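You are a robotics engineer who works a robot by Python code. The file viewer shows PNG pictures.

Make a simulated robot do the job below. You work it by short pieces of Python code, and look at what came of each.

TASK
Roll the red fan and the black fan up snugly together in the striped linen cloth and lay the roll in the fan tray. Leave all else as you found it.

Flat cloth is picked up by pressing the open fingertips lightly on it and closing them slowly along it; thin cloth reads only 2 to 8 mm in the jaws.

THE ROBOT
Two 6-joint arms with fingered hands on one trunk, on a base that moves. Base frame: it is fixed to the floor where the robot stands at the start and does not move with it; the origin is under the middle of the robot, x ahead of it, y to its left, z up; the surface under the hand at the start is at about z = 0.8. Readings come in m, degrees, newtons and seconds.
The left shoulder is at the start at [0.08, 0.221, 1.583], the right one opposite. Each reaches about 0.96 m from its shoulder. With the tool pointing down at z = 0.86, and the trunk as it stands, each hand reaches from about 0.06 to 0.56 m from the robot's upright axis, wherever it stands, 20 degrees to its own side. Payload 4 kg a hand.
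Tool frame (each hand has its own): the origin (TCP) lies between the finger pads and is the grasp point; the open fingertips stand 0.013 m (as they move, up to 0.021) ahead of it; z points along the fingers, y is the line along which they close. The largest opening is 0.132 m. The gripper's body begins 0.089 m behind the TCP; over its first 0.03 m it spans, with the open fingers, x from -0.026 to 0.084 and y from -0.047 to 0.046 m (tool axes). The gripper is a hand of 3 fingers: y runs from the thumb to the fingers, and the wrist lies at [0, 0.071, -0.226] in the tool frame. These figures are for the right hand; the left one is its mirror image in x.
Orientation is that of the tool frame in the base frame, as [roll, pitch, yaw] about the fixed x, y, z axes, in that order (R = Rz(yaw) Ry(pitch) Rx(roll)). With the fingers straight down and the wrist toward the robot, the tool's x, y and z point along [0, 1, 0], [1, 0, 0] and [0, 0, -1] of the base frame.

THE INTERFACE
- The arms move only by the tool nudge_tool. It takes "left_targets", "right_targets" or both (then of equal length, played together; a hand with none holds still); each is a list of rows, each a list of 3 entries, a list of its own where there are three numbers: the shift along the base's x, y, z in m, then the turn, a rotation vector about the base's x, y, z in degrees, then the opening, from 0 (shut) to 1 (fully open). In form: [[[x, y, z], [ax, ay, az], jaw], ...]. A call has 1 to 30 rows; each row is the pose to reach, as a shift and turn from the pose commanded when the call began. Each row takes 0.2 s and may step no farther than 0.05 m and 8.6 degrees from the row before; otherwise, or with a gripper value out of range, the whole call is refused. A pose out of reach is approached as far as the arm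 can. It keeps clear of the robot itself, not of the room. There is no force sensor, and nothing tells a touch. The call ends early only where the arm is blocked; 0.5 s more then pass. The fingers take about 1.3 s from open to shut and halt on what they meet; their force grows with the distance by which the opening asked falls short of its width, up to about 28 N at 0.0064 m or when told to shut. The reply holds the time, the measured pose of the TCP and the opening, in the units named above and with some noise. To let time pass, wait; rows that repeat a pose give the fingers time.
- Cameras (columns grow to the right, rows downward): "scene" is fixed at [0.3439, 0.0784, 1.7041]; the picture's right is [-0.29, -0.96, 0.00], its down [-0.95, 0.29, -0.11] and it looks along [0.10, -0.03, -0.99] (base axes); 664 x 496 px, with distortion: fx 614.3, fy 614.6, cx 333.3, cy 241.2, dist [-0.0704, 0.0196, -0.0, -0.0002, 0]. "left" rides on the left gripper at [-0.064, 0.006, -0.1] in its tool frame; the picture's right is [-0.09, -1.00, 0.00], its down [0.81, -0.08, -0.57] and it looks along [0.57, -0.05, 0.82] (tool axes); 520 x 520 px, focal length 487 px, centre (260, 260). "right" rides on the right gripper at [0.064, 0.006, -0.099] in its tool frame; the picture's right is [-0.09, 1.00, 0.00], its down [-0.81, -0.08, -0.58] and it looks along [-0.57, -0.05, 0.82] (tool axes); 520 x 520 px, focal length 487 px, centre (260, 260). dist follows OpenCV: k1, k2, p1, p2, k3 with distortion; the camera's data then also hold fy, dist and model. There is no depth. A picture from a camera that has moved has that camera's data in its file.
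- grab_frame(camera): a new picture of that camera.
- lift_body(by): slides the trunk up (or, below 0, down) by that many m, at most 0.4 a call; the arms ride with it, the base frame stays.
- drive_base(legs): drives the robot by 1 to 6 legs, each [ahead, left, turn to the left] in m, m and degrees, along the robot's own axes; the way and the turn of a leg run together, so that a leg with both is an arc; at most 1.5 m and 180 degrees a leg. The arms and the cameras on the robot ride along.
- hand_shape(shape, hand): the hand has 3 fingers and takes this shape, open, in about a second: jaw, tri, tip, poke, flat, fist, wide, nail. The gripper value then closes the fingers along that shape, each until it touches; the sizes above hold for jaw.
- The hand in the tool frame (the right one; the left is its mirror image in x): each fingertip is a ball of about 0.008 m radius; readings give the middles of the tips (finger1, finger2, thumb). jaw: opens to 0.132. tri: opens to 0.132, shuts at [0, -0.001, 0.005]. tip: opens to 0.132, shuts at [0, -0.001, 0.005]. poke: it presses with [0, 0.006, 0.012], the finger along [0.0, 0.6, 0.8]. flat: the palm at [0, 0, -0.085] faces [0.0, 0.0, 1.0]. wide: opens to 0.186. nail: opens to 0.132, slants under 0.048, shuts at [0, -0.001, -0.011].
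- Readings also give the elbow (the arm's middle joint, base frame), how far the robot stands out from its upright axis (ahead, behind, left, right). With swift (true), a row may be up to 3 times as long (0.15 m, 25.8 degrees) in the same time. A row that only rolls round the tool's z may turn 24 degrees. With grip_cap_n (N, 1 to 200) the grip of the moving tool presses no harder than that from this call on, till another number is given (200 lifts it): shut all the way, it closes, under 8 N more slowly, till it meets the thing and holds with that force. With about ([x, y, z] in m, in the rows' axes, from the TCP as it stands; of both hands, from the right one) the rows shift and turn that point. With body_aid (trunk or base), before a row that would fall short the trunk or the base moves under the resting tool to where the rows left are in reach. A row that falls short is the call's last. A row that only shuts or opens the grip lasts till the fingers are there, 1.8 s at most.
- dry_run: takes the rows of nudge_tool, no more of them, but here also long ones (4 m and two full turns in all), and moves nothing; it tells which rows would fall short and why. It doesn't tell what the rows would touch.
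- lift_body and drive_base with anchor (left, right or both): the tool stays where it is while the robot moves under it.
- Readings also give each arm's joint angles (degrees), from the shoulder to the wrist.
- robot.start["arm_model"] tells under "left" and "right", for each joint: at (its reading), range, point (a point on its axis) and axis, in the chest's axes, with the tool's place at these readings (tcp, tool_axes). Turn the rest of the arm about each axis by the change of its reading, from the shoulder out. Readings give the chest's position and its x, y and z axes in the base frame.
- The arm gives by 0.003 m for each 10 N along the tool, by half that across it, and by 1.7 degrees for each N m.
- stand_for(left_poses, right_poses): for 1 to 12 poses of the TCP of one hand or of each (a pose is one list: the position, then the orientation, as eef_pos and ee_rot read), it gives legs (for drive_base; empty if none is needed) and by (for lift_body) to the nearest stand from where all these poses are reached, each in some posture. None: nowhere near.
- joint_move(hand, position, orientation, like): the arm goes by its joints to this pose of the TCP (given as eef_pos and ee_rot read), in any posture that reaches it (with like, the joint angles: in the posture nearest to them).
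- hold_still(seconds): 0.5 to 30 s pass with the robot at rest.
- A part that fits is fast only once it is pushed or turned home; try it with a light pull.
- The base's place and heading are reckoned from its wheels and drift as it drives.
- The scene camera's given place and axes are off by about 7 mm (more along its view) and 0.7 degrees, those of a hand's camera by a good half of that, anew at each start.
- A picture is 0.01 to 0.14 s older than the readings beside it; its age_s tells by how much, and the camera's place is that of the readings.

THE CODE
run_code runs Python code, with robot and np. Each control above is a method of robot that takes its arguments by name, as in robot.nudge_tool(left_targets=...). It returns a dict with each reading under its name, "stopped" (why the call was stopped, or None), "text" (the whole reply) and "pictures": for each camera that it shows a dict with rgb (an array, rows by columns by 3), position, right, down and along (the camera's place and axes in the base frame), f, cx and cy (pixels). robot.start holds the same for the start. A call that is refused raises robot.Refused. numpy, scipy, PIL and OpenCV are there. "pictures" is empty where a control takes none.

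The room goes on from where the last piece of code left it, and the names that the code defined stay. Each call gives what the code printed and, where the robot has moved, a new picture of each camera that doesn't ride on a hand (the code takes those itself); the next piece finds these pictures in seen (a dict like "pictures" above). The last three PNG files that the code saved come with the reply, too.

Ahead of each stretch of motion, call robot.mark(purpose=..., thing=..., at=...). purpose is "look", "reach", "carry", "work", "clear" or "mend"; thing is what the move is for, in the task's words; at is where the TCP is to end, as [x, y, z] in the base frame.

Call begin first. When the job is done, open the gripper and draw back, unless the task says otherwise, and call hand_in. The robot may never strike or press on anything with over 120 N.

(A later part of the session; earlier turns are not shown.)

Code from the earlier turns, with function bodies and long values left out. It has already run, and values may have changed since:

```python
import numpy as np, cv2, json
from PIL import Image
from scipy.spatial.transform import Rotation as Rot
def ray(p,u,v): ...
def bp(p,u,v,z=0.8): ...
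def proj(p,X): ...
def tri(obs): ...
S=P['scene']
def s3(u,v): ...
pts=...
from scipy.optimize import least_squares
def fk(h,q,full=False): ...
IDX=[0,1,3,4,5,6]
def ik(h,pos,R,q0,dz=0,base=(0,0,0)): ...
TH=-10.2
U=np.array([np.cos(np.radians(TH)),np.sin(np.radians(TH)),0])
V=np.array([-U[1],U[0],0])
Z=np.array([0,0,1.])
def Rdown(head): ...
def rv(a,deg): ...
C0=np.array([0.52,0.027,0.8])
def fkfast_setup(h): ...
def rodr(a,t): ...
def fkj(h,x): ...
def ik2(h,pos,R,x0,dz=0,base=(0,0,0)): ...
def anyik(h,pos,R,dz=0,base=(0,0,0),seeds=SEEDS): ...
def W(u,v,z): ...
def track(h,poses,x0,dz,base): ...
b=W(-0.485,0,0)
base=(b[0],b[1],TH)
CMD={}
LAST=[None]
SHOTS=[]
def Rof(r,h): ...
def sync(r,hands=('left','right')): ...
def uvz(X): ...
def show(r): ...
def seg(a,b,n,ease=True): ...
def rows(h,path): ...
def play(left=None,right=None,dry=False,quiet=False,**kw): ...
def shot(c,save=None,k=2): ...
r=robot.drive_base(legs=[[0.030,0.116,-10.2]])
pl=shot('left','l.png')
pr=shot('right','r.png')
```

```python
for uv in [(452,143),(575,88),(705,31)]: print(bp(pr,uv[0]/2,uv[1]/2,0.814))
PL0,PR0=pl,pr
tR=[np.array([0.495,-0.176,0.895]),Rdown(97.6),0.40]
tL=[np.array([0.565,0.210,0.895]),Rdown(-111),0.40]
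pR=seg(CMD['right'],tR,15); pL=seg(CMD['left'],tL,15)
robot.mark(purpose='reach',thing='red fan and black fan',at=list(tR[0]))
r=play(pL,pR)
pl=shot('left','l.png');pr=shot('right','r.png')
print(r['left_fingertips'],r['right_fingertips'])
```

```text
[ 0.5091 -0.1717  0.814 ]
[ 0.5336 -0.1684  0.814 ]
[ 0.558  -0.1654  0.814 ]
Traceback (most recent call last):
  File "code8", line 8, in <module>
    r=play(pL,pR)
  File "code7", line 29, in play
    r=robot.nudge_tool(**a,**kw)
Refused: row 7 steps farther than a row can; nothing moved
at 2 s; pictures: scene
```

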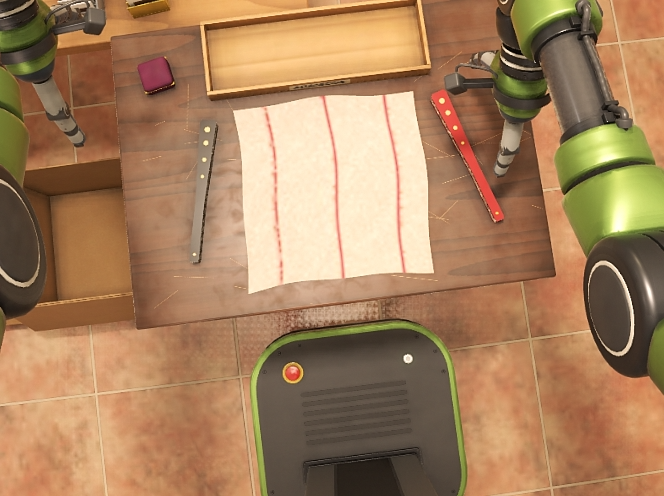

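```python
tR=[np.array([0.495,-0.173,0.895]),Rdown(97.6),0.40]
tL=[np.array([0.555,0.210,0.895]),Rdown(-111),0.40]
pR=seg(CMD['right'],tR,17); pL=seg(CMD['left'],tL,17)
robot.mark(purpose='reach',thing='red fan and black fan',at=[float(x) for x in tR[0]])
r=play(pL,pR)
pl=shot('left','l.png');pr=shot('right','r.png')
print(r['left_fingertips'],r['right_fingertips'])
```

```text
t 6.8 stopped None chest [0.0425, 0.1124, 1.5827]
  left uvz [-0.0009  0.1863  0.8952] err mm [-2.9 -0.   0.2] rot [0.1 0.3 0. ] gap 0.0519 q [-14.8, 5.6, 0.0, 75.3, -40.1, -85.6, -81.3]
  right uvz [ 0.0113 -0.1996  0.8957] err mm [0.5 1.6 0.7] rot [ 0.1  0.1 -0.2] gap 0.0512 q [-12.5, 5.3, 0.0, 75.6, -40.6, -79.9, -87.9]
[[-0.0121, 0.0338, 0.005], [0.0121, 0.0344, 0.0047], [-0.0004, -0.0349, 0.004]] [[0.0123, 0.0342, 0.0054], [-0.0122, 0.0347, 0.0055], [-0.0003, -0.0347, 0.0035]]
at 7 s; pictures: scene, l.png, r.png
```

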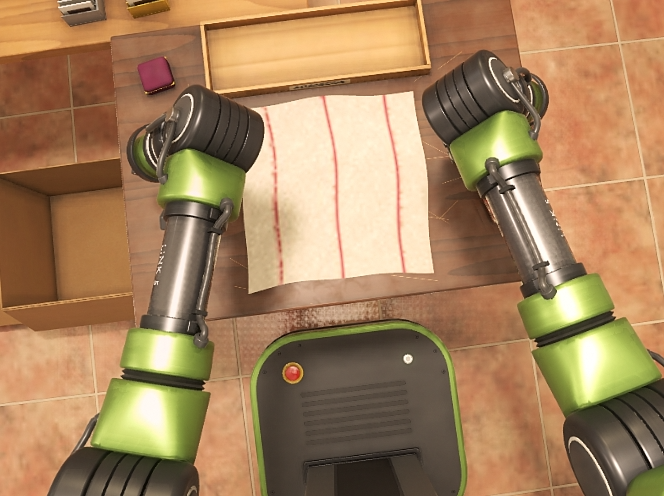

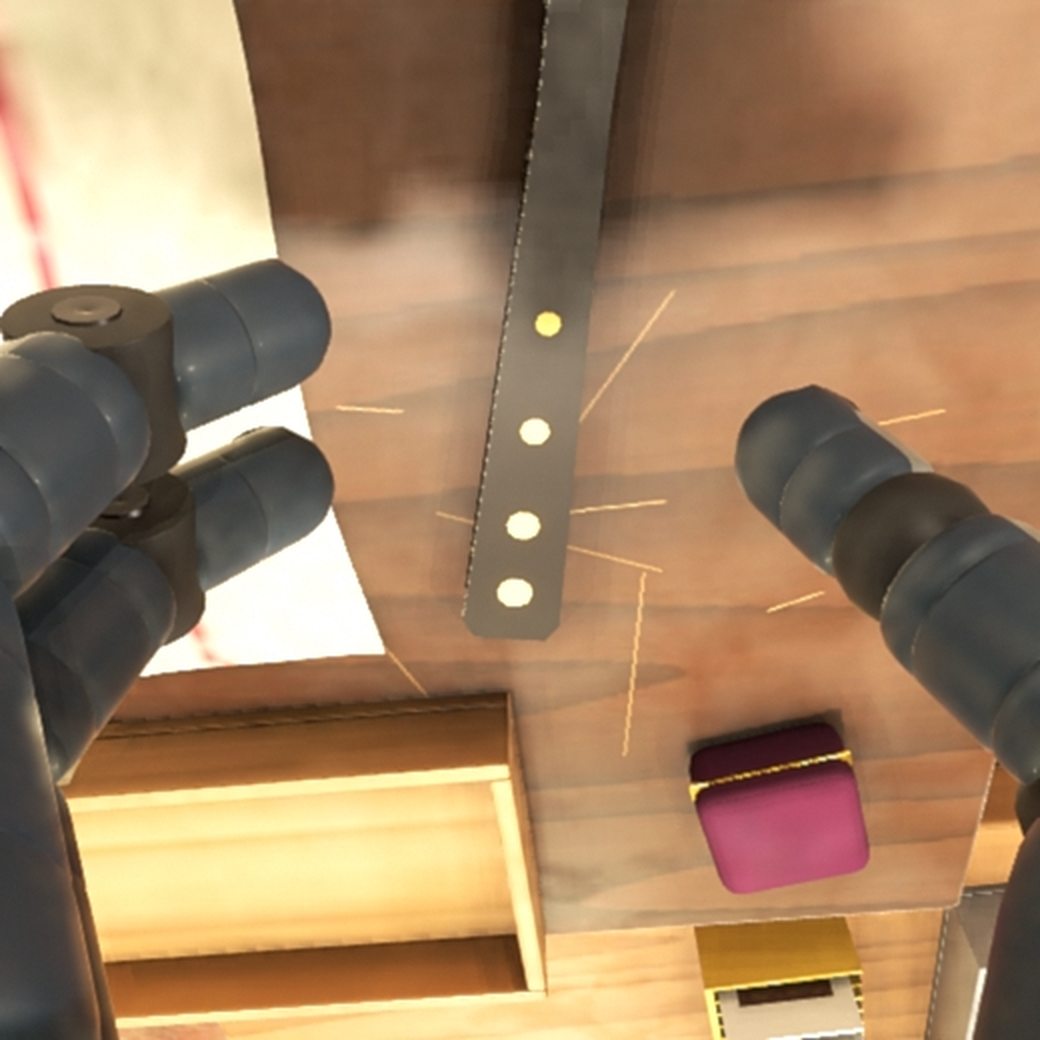

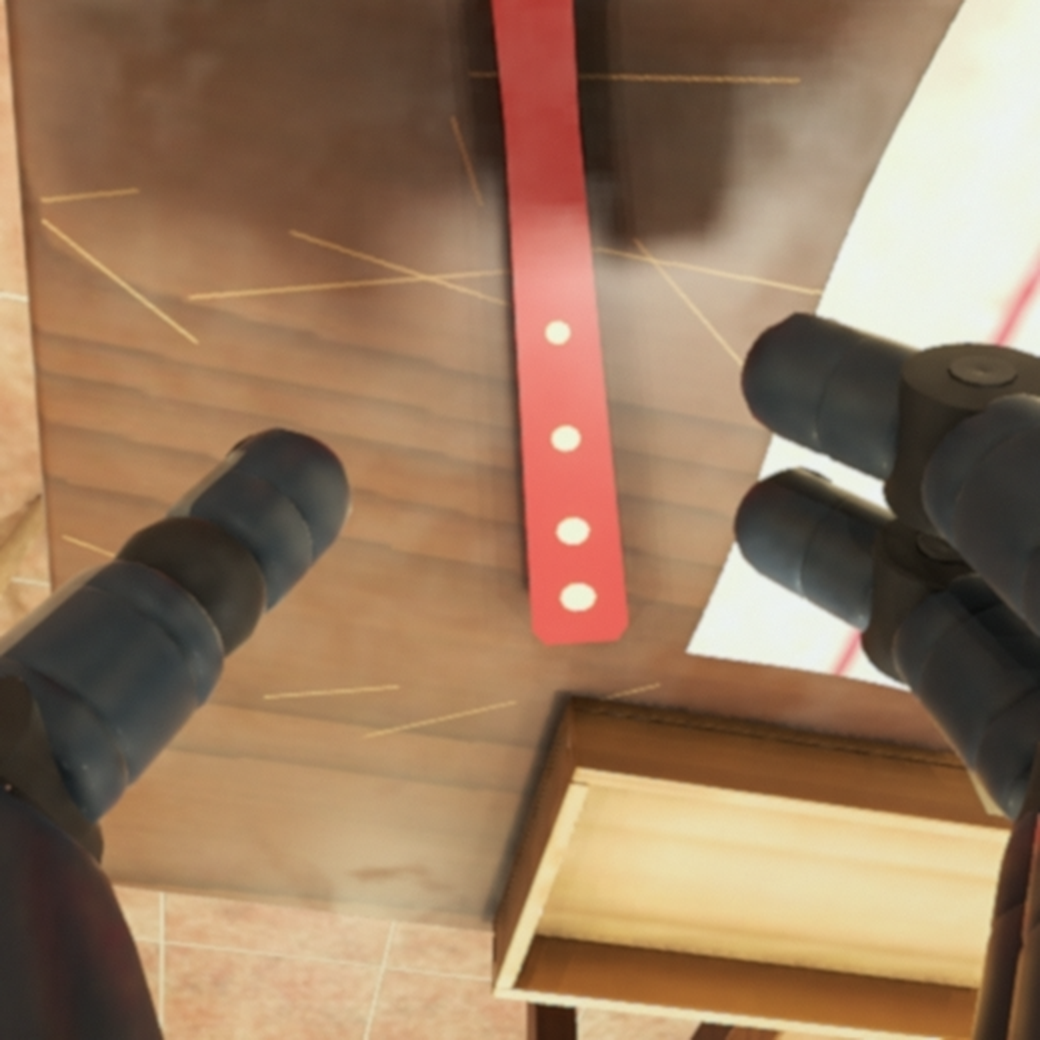

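```python
PL1,PR1=pl,pr
def h2(u,v): return ((u+.5)/2-.5,(v+.5)/2-.5)
pairs=dict(cross=((474,250),(429,277)),A=((473,376),(292,232)),B=((558,444),(189,297)),C1=((328,270),(453,118)),C2=((389,227),(481,205)),D1=((527,543),(44,221)),D2=((600,435),(197,342)),E1=((512,543),(42,201)),E2=((481,487),(137,190)),
 d4=((452,143),(557,332)),d3=((575,88),(566,438)),d2=((705,31),(572,531)))
for k,(a,b) in pairs.items():
    print(k,*tri([(PR0,*h2(*a)),(PR1,*h2(*b))]))
for k,v in dict(d1=(577,597),d4=(557,332),eL=(532,632),eR=(628,625),end=(580,642),mL=(514,300),mR=(597,300),nL=(492,0),nR=(573,0)).items(): print('red',k,bp(PR1,*h2(*v),0.814))
for k,v in dict(d1=(514,593),d4=(547,324),eL=(466,622),eR=(560,625),end=(510,638),mL=(503,320),mR=(591,320),nL=(547,0),nR=(629,0)).items(): print('blk',k,bp(PL1,*h2(*v),0.814))
print('cloth FR',uvz(bp(PR1,*h2(687,652))),'FL',uvz(bp(PL1,*h2(384,653))))
print('tray NRb',uvz(bp(PR1,*h2(570,697))),'NLb',uvz(bp(PL1,*h2(508,693))))
for z in (0.825,0.83,0.835,0.84):
  print(z,'tray NRt',uvz(bp(PR1,*h2(575,770),z)),'NLt',uvz(bp(PL1,*h2(508,766),z)),'FRt',uvz(bp(PR1,*h2(496,995),z)),'FLt',uvz(bp(PL1,*h2(546,993),z)))
```

```text
cross [ 0.5051 -0.1917  0.8079] [array([-4.3, -5.4]), array([-6.2,  3.1])]
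A [ 0.4966 -0.2182  0.8092] [array([-4.3, -5.5]), array([-7. ,  3.7])]
B [ 0.5107 -0.2401  0.8092] [array([-3.7, -5.3]), array([-6.6,  3.6])]
C1 [ 0.4746 -0.187   0.8093] [array([-5.3, -5.8]), array([-7.7,  3.9])]
C2 [ 0.49   -0.1818  0.8097] [array([-5.3, -6.1]), array([-7.3,  3.6])]
D1 [ 0.4963 -0.2658  0.8088] [array([-3.4, -5.1]), array([-7.2,  3.8])]
D2 [ 0.5205 -0.2401  0.8093] [array([-3.9, -5.6]), array([-6.7,  3.8])]
E1 [ 0.4926 -0.2654  0.8081] [array([-3.2, -4.9]), array([-7. ,  3.6])]
E2 [ 0.4899 -0.2469  0.8086] [array([-3.9, -5.4]), array([-7.5,  4. ])]
d4 [ 0.509  -0.1666  0.8237] [array([-5.7, -6.9]), array([-7.2,  3.4])]
d3 [ 0.5323 -0.1635  0.8235] [array([-5.7, -7.5]), array([-6.9,  3.3])]
d2 [ 0.5554 -0.1607  0.8236] [array([-5.3, -7.7]), array([-6.2,  3.1])]
red d1 [ 0.5799 -0.1547  0.814 ]
red d4 [ 0.5119 -0.1634  0.814 ]
red eL [ 0.5914 -0.1651  0.814 ]
red eR [ 0.5884 -0.1416  0.814 ]
red end [ 0.5943 -0.153   0.814 ]
red mL [ 0.5054 -0.1722  0.814 ]
red mR [ 0.5049 -0.156   0.814 ]
red nL [ 0.4534 -0.1775  0.814 ]
red nR [ 0.453  -0.1641  0.814 ]
blk d1 [0.6308 0.1867 0.814 ]
blk d4 [0.5669 0.2117 0.814 ]
blk eL [0.6363 0.173  0.814 ]
blk eR [0.6435 0.1947 0.814 ]
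blk end [0.6442 0.1819 0.814 ]
blk mL [0.5638 0.2036 0.814 ]
blk mR [0.5685 0.2203 0.814 ]
blk nL [0.5119 0.2263 0.814 ]
blk nR [0.5156 0.2393 0.814 ]
cloth FR [ 0.1146 -0.131   0.8   ] FL [0.1092 0.1389 0.8   ]
tray NRb [ 0.1377 -0.1578  0.8   ] NLb [0.1273 0.1704 0.8   ]
0.825 tray NRt [ 0.1388 -0.1573  0.825 ] NLt [0.1285 0.1705 0.825 ] FRt [ 0.2491 -0.156   0.825 ] FLt [0.236  0.1715 0.825 ]
0.83 tray NRt [ 0.1332 -0.159   0.83  ] NLt [0.1228 0.1711 0.83  ] FRt [ 0.2402 -0.1577  0.83  ] FLt [0.2271 0.1721 0.83  ]
0.835 tray NRt [ 0.1276 -0.1606  0.835 ] NLt [0.1171 0.1718 0.835 ] FRt [ 0.2314 -0.1594  0.835 ] FLt [0.2182 0.1727 0.835 ]
0.84 tray NRt [ 0.122  -0.1623  0.84  ] NLt [0.1114 0.1724 0.84  ] FRt [ 0.2225 -0.1611  0.84  ] FLt [0.2093 0.1733 0.84  ]
at 7 s; pictures: none, as the robot has not moved
```

```python
from scipy.ndimage import map_coordinates, gaussian_filter
def ballfit(p,c,r,a0,a1,img=None):
    g=gaussian_filter(p['rgb'].astype(float),(0.6,0.6,0))[:,:,0]
    c=np.array(c,float)
    for it in range(3):
        E=[]
        for a in np.radians(np.linspace(a0,a1,40)):
            rs=np.arange(r-5,r+5,0.1); xs=c[0]+rs*np.cos(a); ys=c[1]+rs*np.sin(a)
            v=map_coordinates(g,[ys,xs],order=1); d=np.convolve(np.gradient(v),np.ones(11)/11,'same'); i=np.argmax(d[5:-5])+5
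            E.append((xs[i],ys[i]))
        E=np.array(E)
        s=least_squares(lambda x:np.hypot(*(E-x[:2]).T)-x[2],[*c,r],loss='soft_l1',f_scale=.3); c=s.x[:2]; r=s.x[2]
    D=np.c_[(E[:,0]-p['cx'])/p['f'],(E[:,1]-p['cy'])/p['f'],np.ones(len(E))]; D/=np.linalg.norm(D,axis=1)[:,None]
    def f(x): 
        n=np.r_[x[:2],1]; n/=np.linalg.norm(n); return (np.arccos(D@n)-x[2])*p['f']
    s=least_squares(f,[(c[0]-260)/487,(c[1]-260)/487,r/487],loss='soft_l1',f_scale=.3)
    if img is not None:
        for e in E: cv2.circle(img,(int(e[0]*2+.5),int(e[1]*2+.5)),1,(0,255,0),-1)
    return np.array([260+s.x[0]*p['f'],260+s.x[1]*p['f']]),s.x[2],np.std(s.fun)
def tipw(p,i):
    h=p['cam']; r=p['r']; return np.array(r[h+'_eef_pos'])+Rof(r,h)@np.array(r[h+'_fingertips'][i])
BF={}
for p,nm,lst in ((PR1,'r',[((401,187),30,110,230),((395,262),27,100,230),((146,243),28,-70,50)]),(PL1,'l',[((135,162),30,-50,70),((139,240),27,-50,80),((397,228),28,130,250)])):
    img=cv2.resize(p['rgb'],None,fx=2,fy=2,interpolation=cv2.INTER_CUBIC).copy()
    for i,(c,r_,a0,a1) in enumerate(lst):
        cc,al,sd=ballfit(p,c,r_,a0,a1,img); X=tipw(p,i); d=np.linalg.norm(X-p['position'])
        BF[nm,i]=(cc,al)
        print(nm,i,cc,'pred',proj(p,X),'radius mm',round(1000*d*np.sin(al),2),round(sd,2))
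    Image.fromarray(img).save(nm+'.png')
for p in (PR1,PL1,PR0,PL0):
    h=p['cam'];R=Rof(p['r'],h); print(R.T@(p['position']-p['r'][h+'_eef_pos']),R.T@p['right'],R.T@p['along'])
```

```text
Traceback (most recent call last):
  File "code11", line 27, in <module>
    cc,al,sd=ballfit(p,c,r_,a0,a1,img); X=tipw(p,i); d=np.linalg.norm(X-p['position'])
                                          ~~~~^^^^^
  File "code11", line 22, in tipw
    h=p['cam']; r=p['r']; return np.array(r[h+'_eef_pos'])+Rof(r,h)@np.array(r[h+'_fingertips'][i])
                                          ~^^^^^^^^^^^^^^
KeyError: 'right_eef_pos'
at 7 s; pictures: none, as the robot has not moved
```

```python
print(PR1['r'])
PR1['r']=LAST[0];PL1['r']=LAST[0]
def shot(c,save=None,k=2):
    r=robot.grab_frame(camera=c); p=r['pictures'][c]; p['r']={k_:v for k_,v in LAST[0].items() if k_ not in('pictures','text')}; p['cam']=c; SHOTS.append(p)
    if save: 
        im=Image.fromarray(p['rgb']); im.resize((im.width*k,im.height*k),Image.LANCZOS).save(save)
    return p
for p,nm,lst in ((PR1,'r',[((401,187),30,110,230),((395,262),27,100,230),((146,243),28,-70,50)]),(PL1,'l',[((135,162),30,-50,70),((139,240),27,-50,80),((397,228),28,130,250)])):
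    img=cv2.resize(p['rgb'],None,fx=2,fy=2,interpolation=cv2.INTER_CUBIC).copy()
    for i,(c,r_,a0,a1) in enumerate(lst):
        cc,al,sd=ballfit(p,c,r_,a0,a1,img); X=tipw(p,i); d=np.linalg.norm(X-p['position'])
        BF[nm,i]=(cc,al)
        print(nm,i,cc,'pred',proj(p,X),'radius mm',round(1000*d*np.sin(al),2),round(sd,2))
    Image.fromarray(img).save(nm+'.png')
for p in (PR1,PL1):
    h=p['cam'];R=Rof(p['r'],h); print(R.T@(p['position']-p['r'][h+'_eef_pos']),R.T@p['right'],R.T@p['along'])
```

```text
{'stopped': None, 'taken': ''}
r 0 [402.3026 188.4288] pred [400.8222 174.8372] radius mm 7.27 0.27
r 1 [396.1535 263.0758] pred [395.9375 259.9112] radius mm 7.49 0.35
r 2 [140.1316 247.939 ] pred [123.1967 247.2399] radius mm 8.59 0.44
l 0 [132.0366 163.0144] pred [120.949  177.3711] radius mm 7.53 0.25
l 1 [135.8723 242.7936] pred [124.9609 262.3618] radius mm 7.83 0.34
l 2 [402.5006 227.9187] pred [398.4723 244.1295] radius mm 8.7 0.34
[ 0.0644  0.006  -0.0991] [-0.0935  0.9957 -0.0008] [-0.5727 -0.0531  0.8179]
[-0.0643  0.0063 -0.099 ] [-0.0921 -0.9957 -0.0015] [ 0.5721 -0.0541  0.8184]
at 7 s; pictures: r.png, l.png
```

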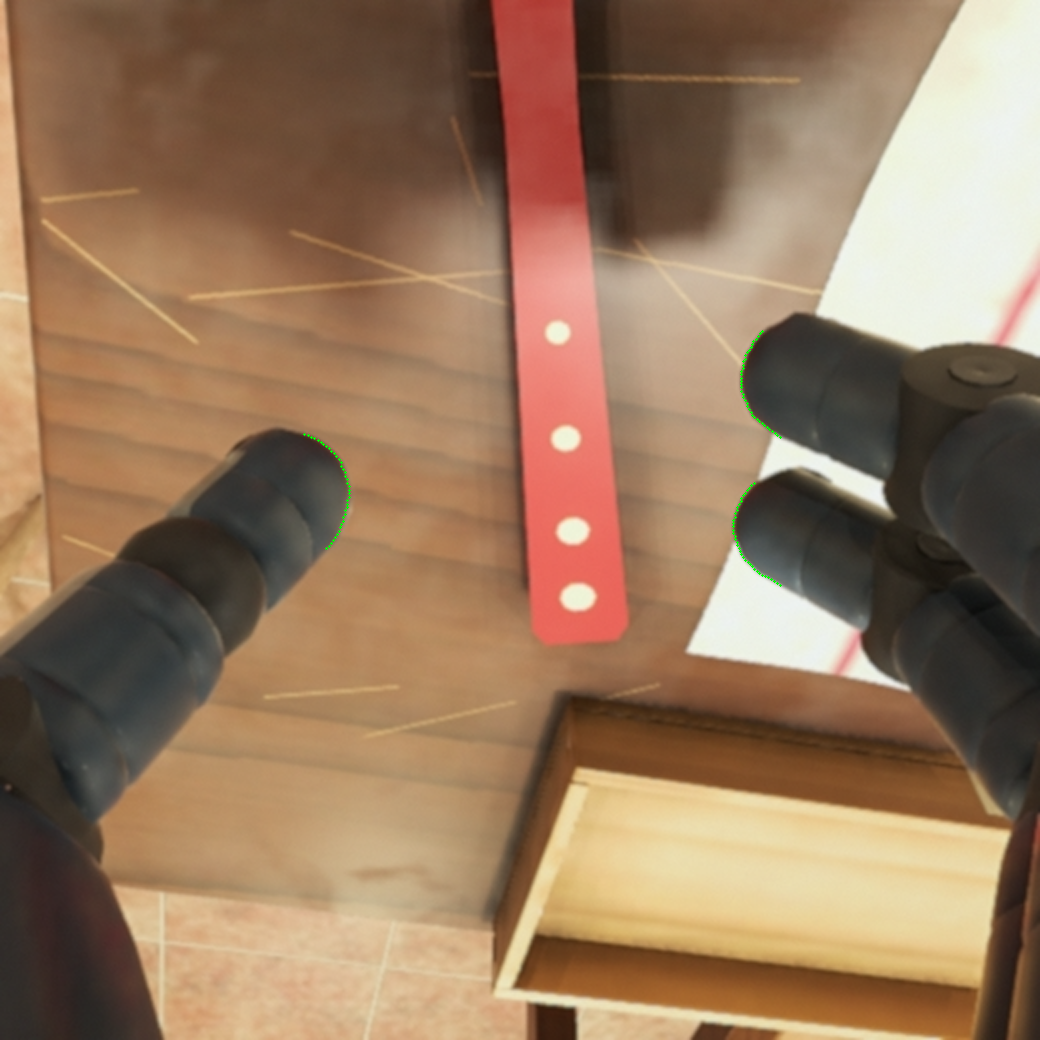

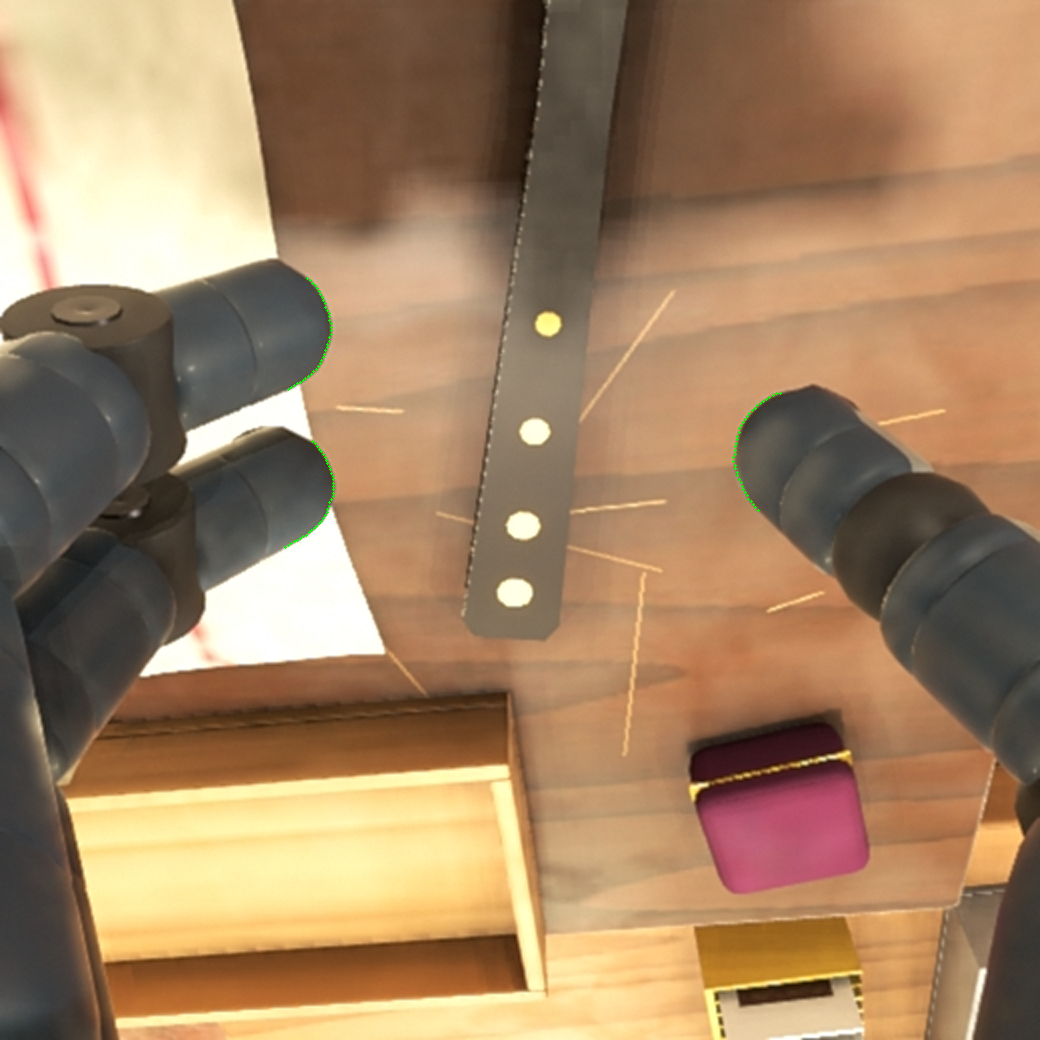

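```python
def corr(p,d):
    q=dict(p); A=np.c_[p['right'],p['down'],p['along']]
    q['position']=np.array(p['position'])+A@d[:3]; A2=A@Rot.from_rotvec(d[3:]).as_matrix()
    q['right'],q['down'],q['along']=A2.T; return q
S['cam']='scene'
OB=[] # (level, [(pic,uv)])
def add(l,*o): OB.append((l,[(p,(s3(*uv) if p['cam']=='scene' else h2(*uv))) for p,uv in o]))
for k,(a,b) in pairs.items():
    if k[0]!='d': add('t',(PR0,a),(PR1,b))
add('f',(PR0,(452,143)),(PR1,(557,332)),(S,(1118,429)));add('f',(PR0,(575,88)),(PR1,(566,438)),(S,(1096,383)));add('f',(PR0,(705,31)),(PR1,(572,531)),(S,(1074,338)));add('f',(PR1,(577,597)),(S,(1055,302)))
for a,b in (((514,593),(351,388)),((523,525),(347,428)),((535,431),(343,479)),((547,324),(337,529))): add('f',(PL1,a),(S,b))
add('t',(PR1,(687,652)),(S,(969,274)));add('t',(PL1,(384,653)),(S,(430,332)))
add('t',(PL1,(625,755)),(PL0,(775,37)),(S,(295,252)));add('t',(PL1,(960,907)),(PL0,(28,100)),(S,(63,112)))
add('t',(PL1,(768,610)),(S,(224,364)));add('t',(PL1,(822,592)),(S,(196,376)));add('t',(PL1,(944,411)),(S,(161,482)));add('t',(PL1,(673,292)),(S,(290,537)))
add('t',(PR1,(799,80)),(S,(1058,550)));add('t',(PR1,(514,702)),(S,(1045,206)));add('t',(PR1,(366,736)),(S,(1114,156)))
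BALLS=[(PR1,tipw(PR1,i),BF['r',i][0]) for i in range(3)]+[(PL1,tipw(PL1,i),BF['l',i][0]) for i in range(3)]
CI={'right':0,'left':6,'scene':12}
EXTRA=[]
def resid(x,verbose=False):
    out=[]; cache={}
    def C(p):
        if id(p) not in cache: cache[id(p)]=corr(p,x[CI[p['cam']]:CI[p['cam']]+6])
        return cache[id(p)]
    for k,(l,o) in enumerate(OB):
        X=np.r_[x[20+2*k:22+2*k],x[18]+(x[19] if l=='f' else 0)]
        for p,uv in o:
            e=(proj(C(p),X)-uv); out+=list(e/(0.6 if p['cam']=='scene' else 1.0))
            if verbose: print(k,p['cam'],np.round(e,1),end='; ')
    for p,X,uv in BALLS:
        e=proj(C(p),X)-uv; out+=list(e/2.0)
        if verbose: print('ball',np.round(e,1))
    out+=list(x[0:3]/.004)+list(x[3:6]/.007)+list(x[6:9]/.004)+list(x[9:12]/.007)+list(x[12:15]/[.01,.01,.02])+list(x[15:18]/.013)
    for f in EXTRA: out+=list(f(x))
    return np.array(out)
def solve():
    global DC,ZT,BA
    x0=np.r_[np.zeros(18),0.8,0.015,np.concatenate([bp(o[0][0],*o[0][1])[:2] for l,o in OB])]
    s=least_squares(resid,x0,x_scale=0.001,loss='soft_l1'); x=s.x; BA=x
    sd=np.sqrt(np.diag(np.linalg.inv(s.jac.T@s.jac)))
    DC={k:x[i:i+6] for k,i in CI.items()}; ZT=x[18]
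    print(DC,'table',x[18],sd[18],'thick',x[19],sd[19]); return x
x=solve(); resid(x,True);
def cc(p): return corr(p,DC[p['cam']])
```

```text
{'right': array([-0.0026, -0.0008, -0.0087, -0.0002,  0.0021, -0.0107]), 'left': array([-0.0043,  0.0039, -0.0034, -0.0027,  0.0182, -0.002 ]), 'scene': array([ 0.0012,  0.0044,  0.0113, -0.0121, -0.0026, -0.0028])} table 0.8032123919680862 0.0012884942510571972 thick 0.014893521006910599 0.000650174151105922
0 right [-0.2  1.5]; 0 right [0.9 0.4]; 1 right [ 0.1 -0.2]; 1 right [-0.1 -0.1]; 2 right [ 0.2 -0.1]; 2 right [-0.  -0.2]; 3 right [0.1 0. ]; 3 right [ 0. -0.]; 4 right [ 0.2 -0.2]; 4 right [-0.1 -0.2]; 5 right [ 0.1 -0.5]; 5 right [-0.2 -0.1]; 6 right [-0.  -0.4]; 6 right [-0.3 -0. ]; 7 right [-0.   0.1]; 7 right [0.1 0. ]; 8 right [-0.2 -0.3]; 8 right [-0.3  0.2]; 9 right [ 0.2 -0. ]; 9 right [ 0.1 -0.3]; 9 scene [ 0.  -0.2]; 10 right [-0.1  0.1]; 10 right [-0.1  0.1]; 10 scene [-0.2 -0. ]; 11 right [-0.1  0.2]; 11 right [0.1 0. ]; 11 scene [-0.1 -0.1]; 12 right [0.2 0.1]; 12 scene [ 0.3 -0. ]; 13 left [0.1 0.2]; 13 scene [0.2 0.1]; 14 left [0.1 0.1]; 14 scene [0.1 0.1]; 15 left [-0.1 -0.2]; 15 scene [-0.1 -0.2]; 16 left [ 0.2 -0.3]; 16 scene [ 0.3 -0.4]; 17 right [ 0.1 -0.1]; 17 scene [ 0.  -0.1]; 18 left [-0.4 -0.3]; 18 scene [-0.6 -0.2]; 19 left [  5.9 -89.1]; 19 left [ -43.  -181.8]; 19 scene [-0.2 44.3]; 20 left [-4.1  3.1]; 20 left [2.4 1.4]; 20 scene [ 0.2 -1.1]; 21 left [-0.   0.2]; 21 scene [-0.   0.2]; 22 left [0.3 0.4]; 22 scene [0.4 0.3]; 23 left [-0.3  0.2]; 23 scene [-0.4  0.3]; 24 left [-0.1 -0.1]; 24 scene [-0.1 -0.1]; 25 right [ 0.  -0.2]; 25 scene [-0.  -0.3]; 26 right [-0.3  0.6]; 26 scene [-0.2  0.6]; 27 right [0.2 0.3]; 27 scene [0.3 0.1]; ball [-1.4 -3. ]
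ball [-0.7  1. ]
ball [0.8 1.7]
ball [ 1.6 -1.4]
ball [-0.7  3.5]
ball [-0.7  0.9]
at 7 s; pictures: none, as the robot has not moved
```

```python
OB[19]=('t',[OB[19][1][0],OB[19][1][2]])
x=solve()
Sc=cc(S); zf=ZT+0.015
def B(p,u,v,z): return bp(cc(p),*h2(u,v),z)
for k,v in pts.items(): print(k,uvz(bp(Sc,*s3(*v),ZT)))
for k,v in dict(trNL=(345,274),trNR=(1024,196),trFL=(331,68)).items(): print(k,uvz(bp(Sc,*s3(*v),ZT+0.026)))
fan={}
for nm,p,d1,d4,pv,e1,e2,wd in (('red',PR1,(577,597),(557,332),(1220,639),(580,642),(1226,658),[((532,632),(628,625)),((514,300),(597,300)),((492,0),(573,0))]),('black',PL1,(514,593),(547,324),(313,763),(510,638),(312,786),[((467,622),(560,625)),((503,320),(591,320)),((547,0),(629,0))])):
    a=B(p,*e1,zf); b=bp(Sc,*s3(*e2),zf); d=B(p,*d1,zf)-bp(Sc,*s3(*pv),zf); d/=np.linalg.norm(d)
    n=np.cross(Z,d); mid=(a+b)/2; mid+=n*((B(p,*d4,zf)-mid)@n)
    print(nm,'len',(a-b)@d,'mid',mid,'head',np.degrees(np.arctan2(d[1],d[0])),[ (round((B(p,*l,zf)-mid)@d,3),round(abs((B(p,*l,zf)-B(p,*r_,zf))@n),4)) for l,r_ in wd])
    fan[nm]=(mid,d)
for z in (0.825,0.83,0.835):
  print(z,'tray NRt',uvz(B(PR1,575,770,z)),'NLt',uvz(B(PL1,508,766,z)),'FRt',uvz(B(PR1,496,995,z)),'FLt',uvz(B(PL1,546,993,z)))
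print('tray NRb',uvz(B(PR1,570,697,ZT)),'NLb',uvz(B(PL1,508,693,ZT)))
print(tri([(cc(PL1),*h2(546,993)),(Sc,*s3(331,68))]))
```

```text
{'right': array([-0.0024, -0.0008, -0.0084,  0.0009,  0.0003, -0.0075]), 'left': array([-0.003 ,  0.0031, -0.0029, -0.0101,  0.0083,  0.0058]), 'scene': array([ 0.0051,  0.0074,  0.0146, -0.0075, -0.007 ,  0.0008])} table 0.8025310532994958 0.0012826956840099693 thick 0.014919209435271719 0.0006423909382821468
cFL [0.1139 0.1368 0.8025]
cFR [ 0.112  -0.133   0.8025]
cNR [-0.1609 -0.1279  0.8025]
cNL [-0.1591  0.1412  0.8025]
cNM [-0.1519  0.0024  0.8025]
cFM [0.1207 0.0004 0.8025]
cLM [-0.0222  0.1356  0.8025]
cRM [-0.0266 -0.1369  0.8025]
tabNL [-0.1914  0.3075  0.8025]
tabNR [-0.1846 -0.3038  0.8025]
tabFL [0.2532 0.3131 0.8025]
trayNLb [0.134  0.1692 0.8025]
trayNRb [ 0.1364 -0.1625  0.8025]
trNL [0.1391 0.1717 0.8285]
trNR [ 0.1393 -0.1605  0.8285]
trFL [0.2455 0.1695 0.8285]
red len 0.20697063281986844 mid [ 0.4885 -0.1686  0.8175] head 7.536640061371523 [(np.float64(0.099), np.float64(0.024)), (np.float64(0.012), np.float64(0.0164)), (np.float64(-0.041), np.float64(0.0135))]
black len 0.20907627533874362 mid [0.551  0.2171 0.8175] head -21.38866588184982 [(np.float64(0.1), np.float64(0.0229)), (np.float64(0.02), np.float64(0.0174)), (np.float64(-0.037), np.float64(0.0135))]
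0.825 tray NRt [ 0.1405 -0.1583  0.825 ] NLt [0.1381 0.1682 0.825 ] FRt [ 0.2547 -0.1562  0.825 ] FLt [0.2517 0.1691 0.825 ]
0.83 tray NRt [ 0.1349 -0.16    0.83  ] NLt [0.1322 0.1688 0.83  ] FRt [ 0.2459 -0.1579  0.83  ] FLt [0.2426 0.1697 0.83  ]
0.835 tray NRt [ 0.1294 -0.1616  0.835 ] NLt [0.1264 0.1694 0.835 ] FRt [ 0.2371 -0.1596  0.835 ] FLt [0.2335 0.1703 0.835 ]
tray NRb [ 0.136  -0.1599  0.8025] NLb [0.1336 0.1687 0.8025]
(array([0.7918, 0.1503, 0.8284]), [array([-0.,  0.]), array([0., 0.])])
at 7 s; pictures: none, as the robot has not moved
```

```python
robot.mark(purpose='reach',thing='red fan and black fan',at=[0.4895,-0.1685,0.818])
r=robot.lift_body(by=-0.18,anchor='both'); print(r['stopped']); show(r)
sync(r)
gR=fan['red'][0]+0.004*fan['red'][1]; gL=fan['black'][0]+0.004*fan['black'][1]
RgR=Rdown(7.5+90); RgL=Rdown(-21.4-90)
pR=seg(CMD['right'],[np.r_[gR[:2],0.845],RgR,0.33],4,False); pR+=seg(pR[-1],[np.r_[gR[:2],0.8185],RgR,0.30],4)
pL=seg(CMD['left'],[np.r_[gL[:2],0.845],RgL,0.33],4,False); pL+=seg(pL[-1],[np.r_[gL[:2],0.8185],RgL,0.30],4)
r=play(pL,pR)
PL2=shot('left','l.png');PR2=shot('right','r.png')
print(r['left_fingertips'],r['right_fingertips'])
```

```text
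None
t 9.9 stopped None chest [0.0427, 0.1115, 1.4025]
  left uvz [-0.001   0.1858  0.8966] err mm [-3.1 -0.5  1.6] rot [0.  0.2 0. ] gap 0.0518 q [-14.8, 5.4, 0.0, 105.9, -42.7, -108.6, -101.4]
  right uvz [ 0.0105 -0.2006  0.8964] err mm [-0.3  0.7  1.4] rot [ 0.1  0.1 -0.2] gap 0.0512 q [-12.6, 5.1, 0.0, 106.2, -41.1, -103.1, -107.5]
t 12.0 stopped None chest [0.0426, 0.1115, 1.4025]
  left uvz [-0.0002  0.1913  0.8167] err mm [-0.9 -0.6 -1.8] rot [ 0.2 -0.   0. ] gap 0.039 q [-14.0, 3.4, 0.0, 94.9, -40.6, -98.0, -93.3]
  right uvz [ 0.0062 -0.1967  0.8174] err mm [-1.2  0.2 -1.1] rot [-0.  -0.   0.2] gap 0.0392 q [-13.3, 2.9, 0.0, 95.6, -40.0, -93.6, -98.8]
[[-0.012, 0.028, 0.0065], [0.0132, 0.0278, 0.0065], [-0.0002, -0.03, 0.0045]] [[0.0125, 0.0277, 0.0066], [-0.0122, 0.0281, 0.0055], [0.0, -0.0295, 0.0033]]
at 12 s; pictures: scene, l.png, r.png
```

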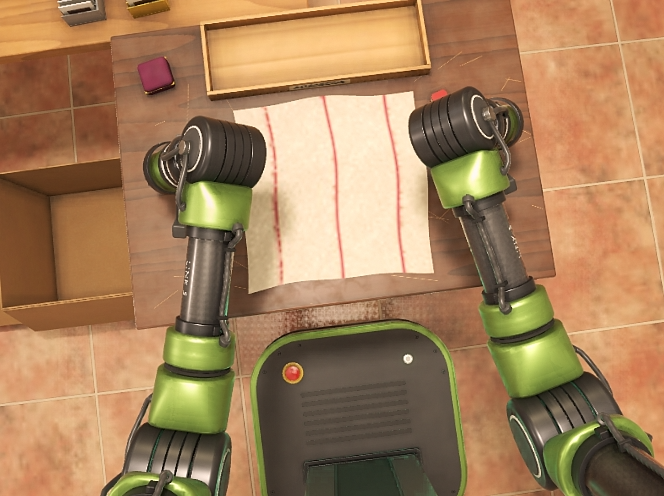

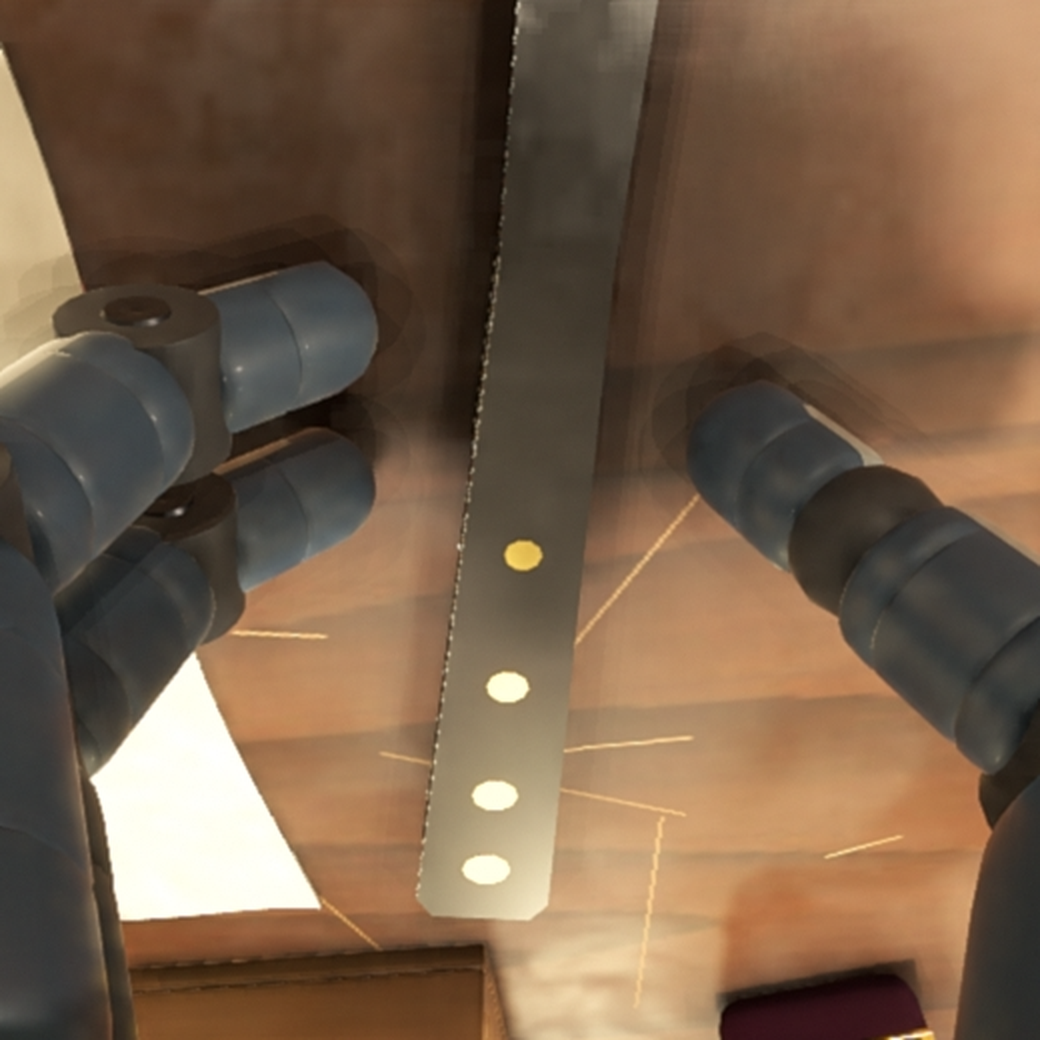

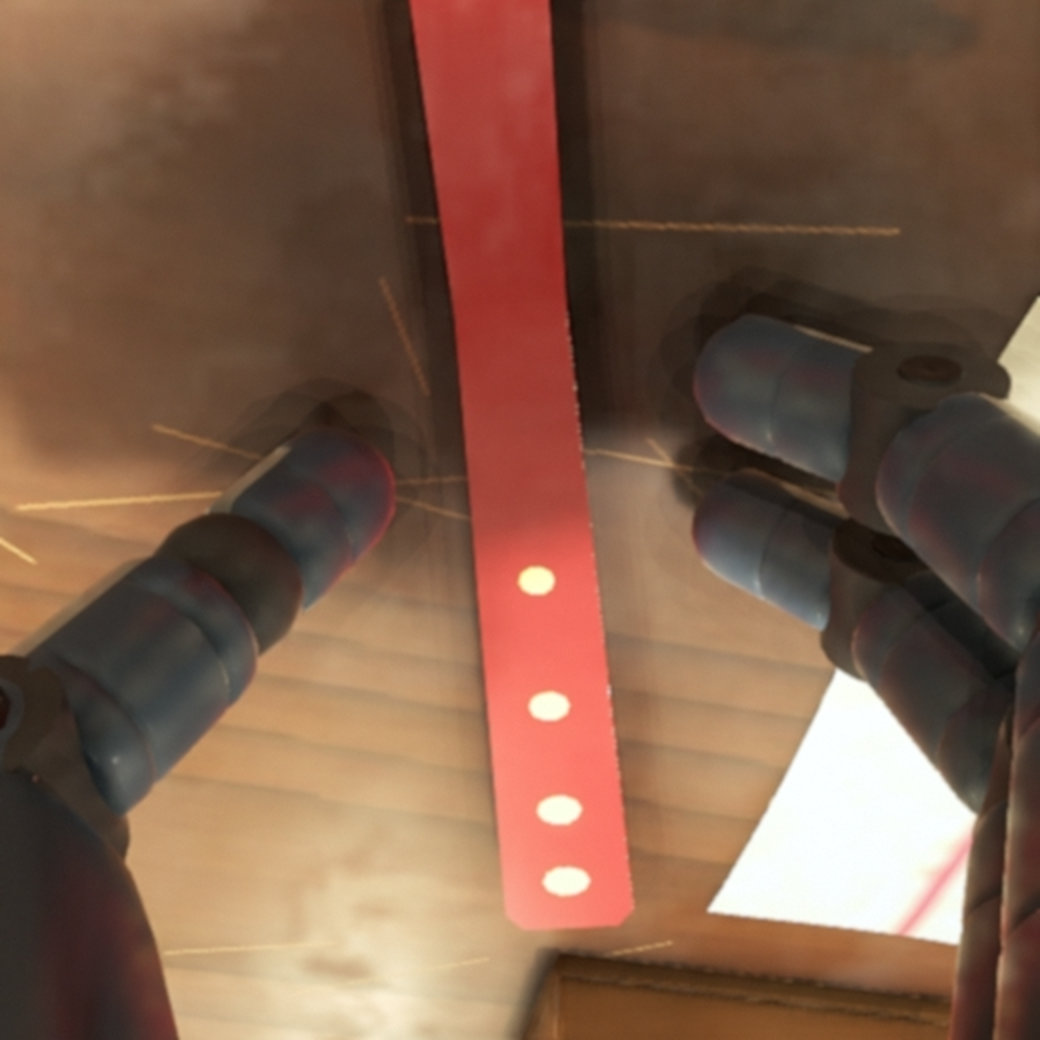

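```python
def addto(k,p,uv): OB[k][1].append((p,h2(*uv)))
addto(1,PR2,(155,427));addto(2,PR2,(17,508));addto(3,PR2,(382,279));addto(4,PR2,(428,395));addto(6,PR2,(34,562))
addto(9,PR2,(536,580));addto(10,PR2,(549,706));addto(11,PR2,(559,809));addto(12,PR2,(566,880));addto(17,PR2,(708,910));addto(25,PR2,(899,232))
addto(13,PL2,(486,869));addto(14,PL2,(495,795));addto(15,PL2,(507,687));addto(16,PL2,(523,555));addto(18,PL2,(321,908));addto(19,PL2,(637,1006));addto(21,PL2,(826,857));addto(22,PL2,(901,837))
x=solve()
for nm,p,ds in (('red',PR2,[(536,580),(566,880)]),('black',PL2,[(523,555),(486,869)])):
    h=p['cam']; R=Rof(p['r'],h); t=np.array(p['r'][h+'_eef_pos'])
    a,b=[R.T@(B(p,*d,ZT+0.015)-t) for d in ds]; print(nm,a,b,'y at tcp',a[1]-(b[1]-a[1])/(b[0]-a[0])*a[0],'ang',np.degrees(np.arctan((b[1]-a[1])/(b[0]-a[0]))))
```

```text
{'right': array([-0.0037, -0.0005, -0.0086,  0.0015,  0.0055, -0.0042]), 'left': array([-0.001 ,  0.0026, -0.0038, -0.0147, -0.0019, -0.0022]), 'scene': array([ 0.0098,  0.0127,  0.0172, -0.0011, -0.0116,  0.0004])} table 0.8029150330878935 0.0007790328561688606 thick 0.015226444130944816 0.0003817535270295845
red [-0.0164 -0.0005 -0.0005] [-0.0861 -0.0003 -0.0005] y at tcp -0.000560578290436608 ang -0.17426240021369538
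black [ 0.0168  0.0003 -0.0012] [ 0.0877  0.0001 -0.0012] y at tcp 0.00030561333519071355 ang -0.10569775936547922
at 12 s; pictures: none, as the robot has not moved
```

```python
ZT=0.803
robot.mark(purpose='reach',thing='red fan and black fan',at=[float(x) for x in CMD['right'][0]])
cl=lambda h,j,n=1:[[CMD[h][0].copy(),CMD[h][1],CMD[h][2]+(j-CMD[h][2])*(i+1)/n] for i in range(n)]
r=play(cl('left',0.0),cl('right',0.0),grip_cap_n=14)
print(r['left_fingertips'],r['right_fingertips'])
RV0=Rdown(TH+180); US=-0.042; VC=0.003
def smooth(t): t=np.clip(t,0,1); return 3*t*t-2*t**3
def carry(h,pt,Rt,n,zlift,j,rot_end=0.85,down=True):
    p0,R0,_=CMD[h]; w=Rot.from_matrix(Rt@R0.T).as_rotvec(); out=[]
    for i in range(1,n+1):
        t=i/n; s=smooth((t-0.08)/0.92); p=p0+(pt-p0)*s
        z=p0[2]+(zlift-p0[2])*smooth(t/0.3)+(pt[2]-zlift)*smooth((t-0.6)/0.4); p[2]=z
        tr=np.clip((t-0.1)/(rot_end-0.1),0,1); tr=0.6*tr+0.4*smooth(tr)
        out.append([p,Rot.from_rotvec(w*tr).as_matrix()@R0,j])
    return out
if 0.010<r['left_finger_gap']<0.02 and 0.010<r['right_finger_gap']<0.02:
    robot.mark(purpose='carry',thing='red fan',at=[float(x) for x in W(US,VC,0.821)])
    pR=carry('right',W(US,VC-0.004*-1,0.838),RV0,16,0.858,0.0)
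    pL=carry('left',W(US,0.20,0.872),RV0,16,0.872,0.0)
    r=play(pL,pR)
    pl=shot('left','l.png');pr=shot('right','r.png')
```

```text
t 13.8 stopped None chest [0.0425, 0.1115, 1.4025]
  left uvz [-0.0003  0.1913  0.8166] err mm [-1.  -0.6 -1.9] rot [ 0.2 -0.   0. ] gap 0.0163 q [-14.0, 3.4, 0.0, 94.9, -40.6, -97.9, -93.3]
  right uvz [ 0.0061 -0.1967  0.8173] err mm [-1.3  0.2 -1.2] rot [-0.  -0.   0.2] gap 0.0172 q [-13.3, 2.9, 0.0, 95.6, -40.0, -93.5, -98.8]
[[-0.0112, 0.015, 0.0053], [0.0124, 0.0144, 0.0052], [0.0003, -0.0159, 0.0027]] [[0.0121, 0.0157, 0.0054], [-0.0117, 0.0146, 0.0053], [-0.0003, -0.0171, 0.003]]
t 17.3 stopped None chest [0.0419, 0.1119, 1.4032]
  left uvz [-0.0376  0.1976  0.869 ] err mm [ 4.4 -2.4 -3. ] rot [-0.3  0.2  2.7] gap 0.0162 q [-4.6, -11.6, 0.0, 119.3, -4.8, -68.0, -172.5]
  right uvz [-0.0416  0.0053  0.8373] err mm [ 0.4 -1.7 -0.7] rot [ 0.1 -0.1  0.1] gap 0.017 q [-37.5, -1.6, 0.0, 104.1, -24.5, -70.4, -140.9]
at 17 s; pictures: scene, l.png, r.png
```

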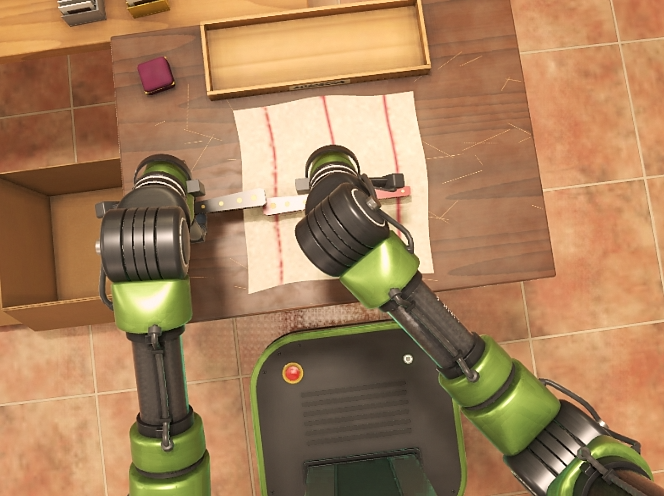

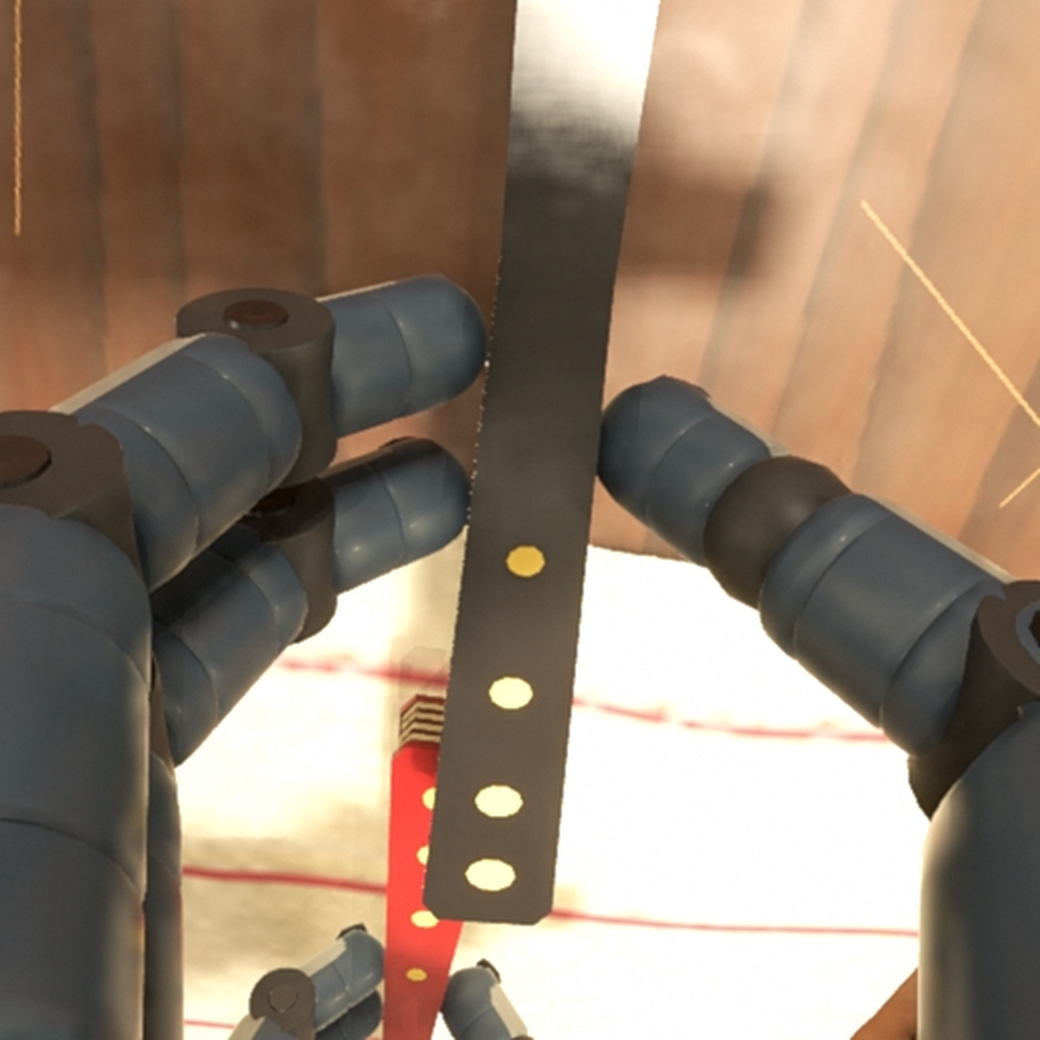

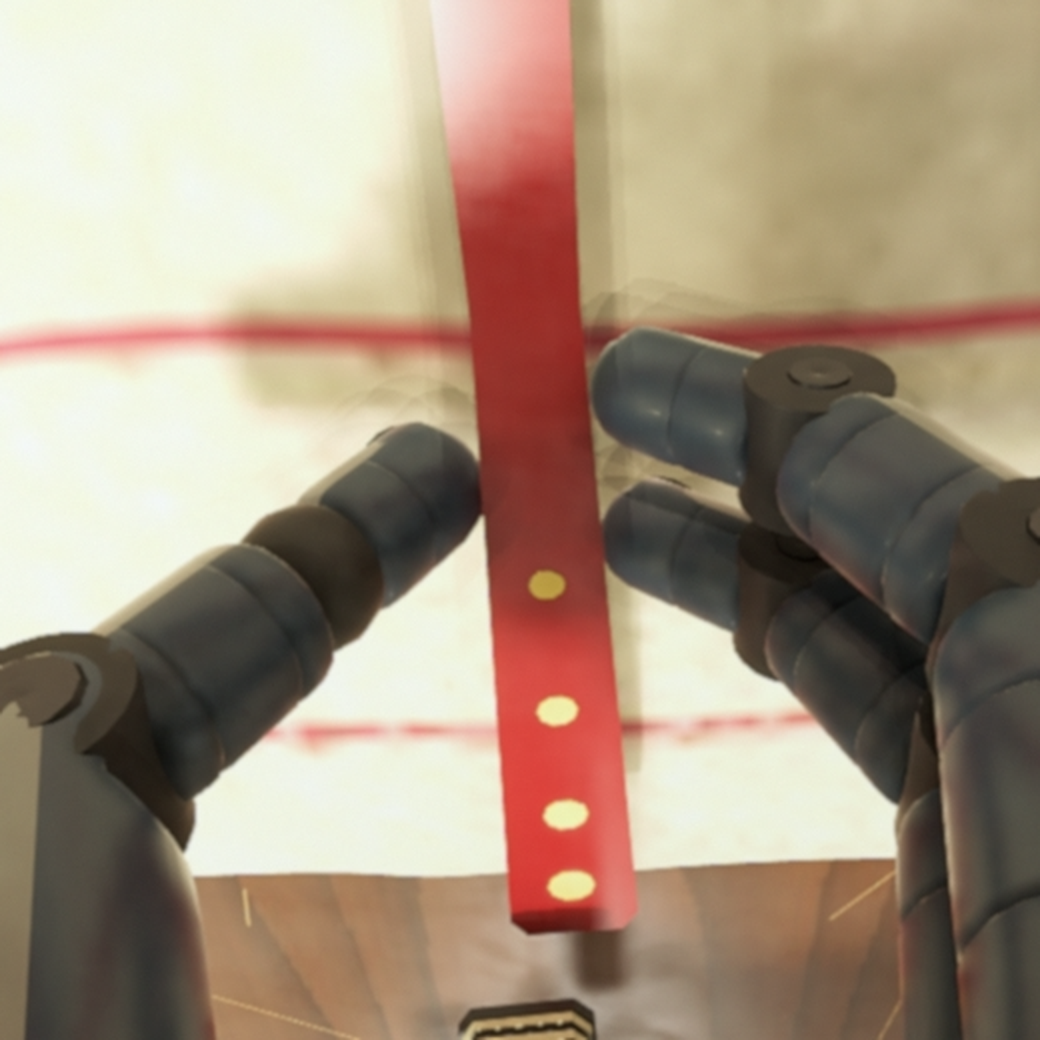

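```python
PL3,PR3=pl,pr
print('left edge',[uvz(B(PR3,u,v,ZT+.001)) for u,v in [(200,876),(430,876),(800,862)]], uvz(B(PL3,595,546,ZT+.001)))
for nm,p,ds in (('red',PR3,[(547,585),(571,885),(580,932)]),('black',PL3,[(525,561),(490,874),(486,921)])):
    h=p['cam']; R=Rof(p['r'],h); t=np.array(p['r'][h+'_eef_pos'])
    print(nm,[R.T@(B(p,*d,t[2]+0.001)-t) for d in ds])
robot.mark(purpose='carry',thing='red fan',at=[float(x) for x in W(US,0.007,0.8195)])
pR=seg(CMD['right'],[W(US,0.007,0.8195),RV0,0.0],4)
r=play(None,pR)
```

```text
left edge [array([0.0476, 0.1319, 0.804 ]), array([-0.0071,  0.1366,  0.804 ]), array([-0.0948,  0.1388,  0.804 ])] [-0.0139  0.135   0.804 ]
red [array([-0.0173,  0.0003, -0.001 ]), array([-0.0878, -0.0002, -0.0008]), array([-0.1028,  0.0007, -0.0008])]
black [array([ 0.0168, -0.0009, -0.0009]), array([ 0.0888, -0.0017, -0.0005]), array([ 0.1038, -0.0021, -0.0005])]
t 18.5 stopped None chest [0.0419, 0.1118, 1.4032]
  left uvz [-0.0375  0.1976  0.8691] err mm [ 4.5 -2.4 -2.9] rot [-0.3  0.2  2.7] gap 0.0162 q [-4.6, -11.6, 0.0, 119.3, -4.8, -68.0, -172.4]
  right uvz [-0.0422  0.0036  0.8196] err mm [-0.2 -3.4  0.1] rot [ 0.1 -0.  -0. ] gap 0.0158 q [-37.4, -1.8, 0.0, 101.1, -24.9, -67.6, -139.6]
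at 19 s; pictures: scene
```

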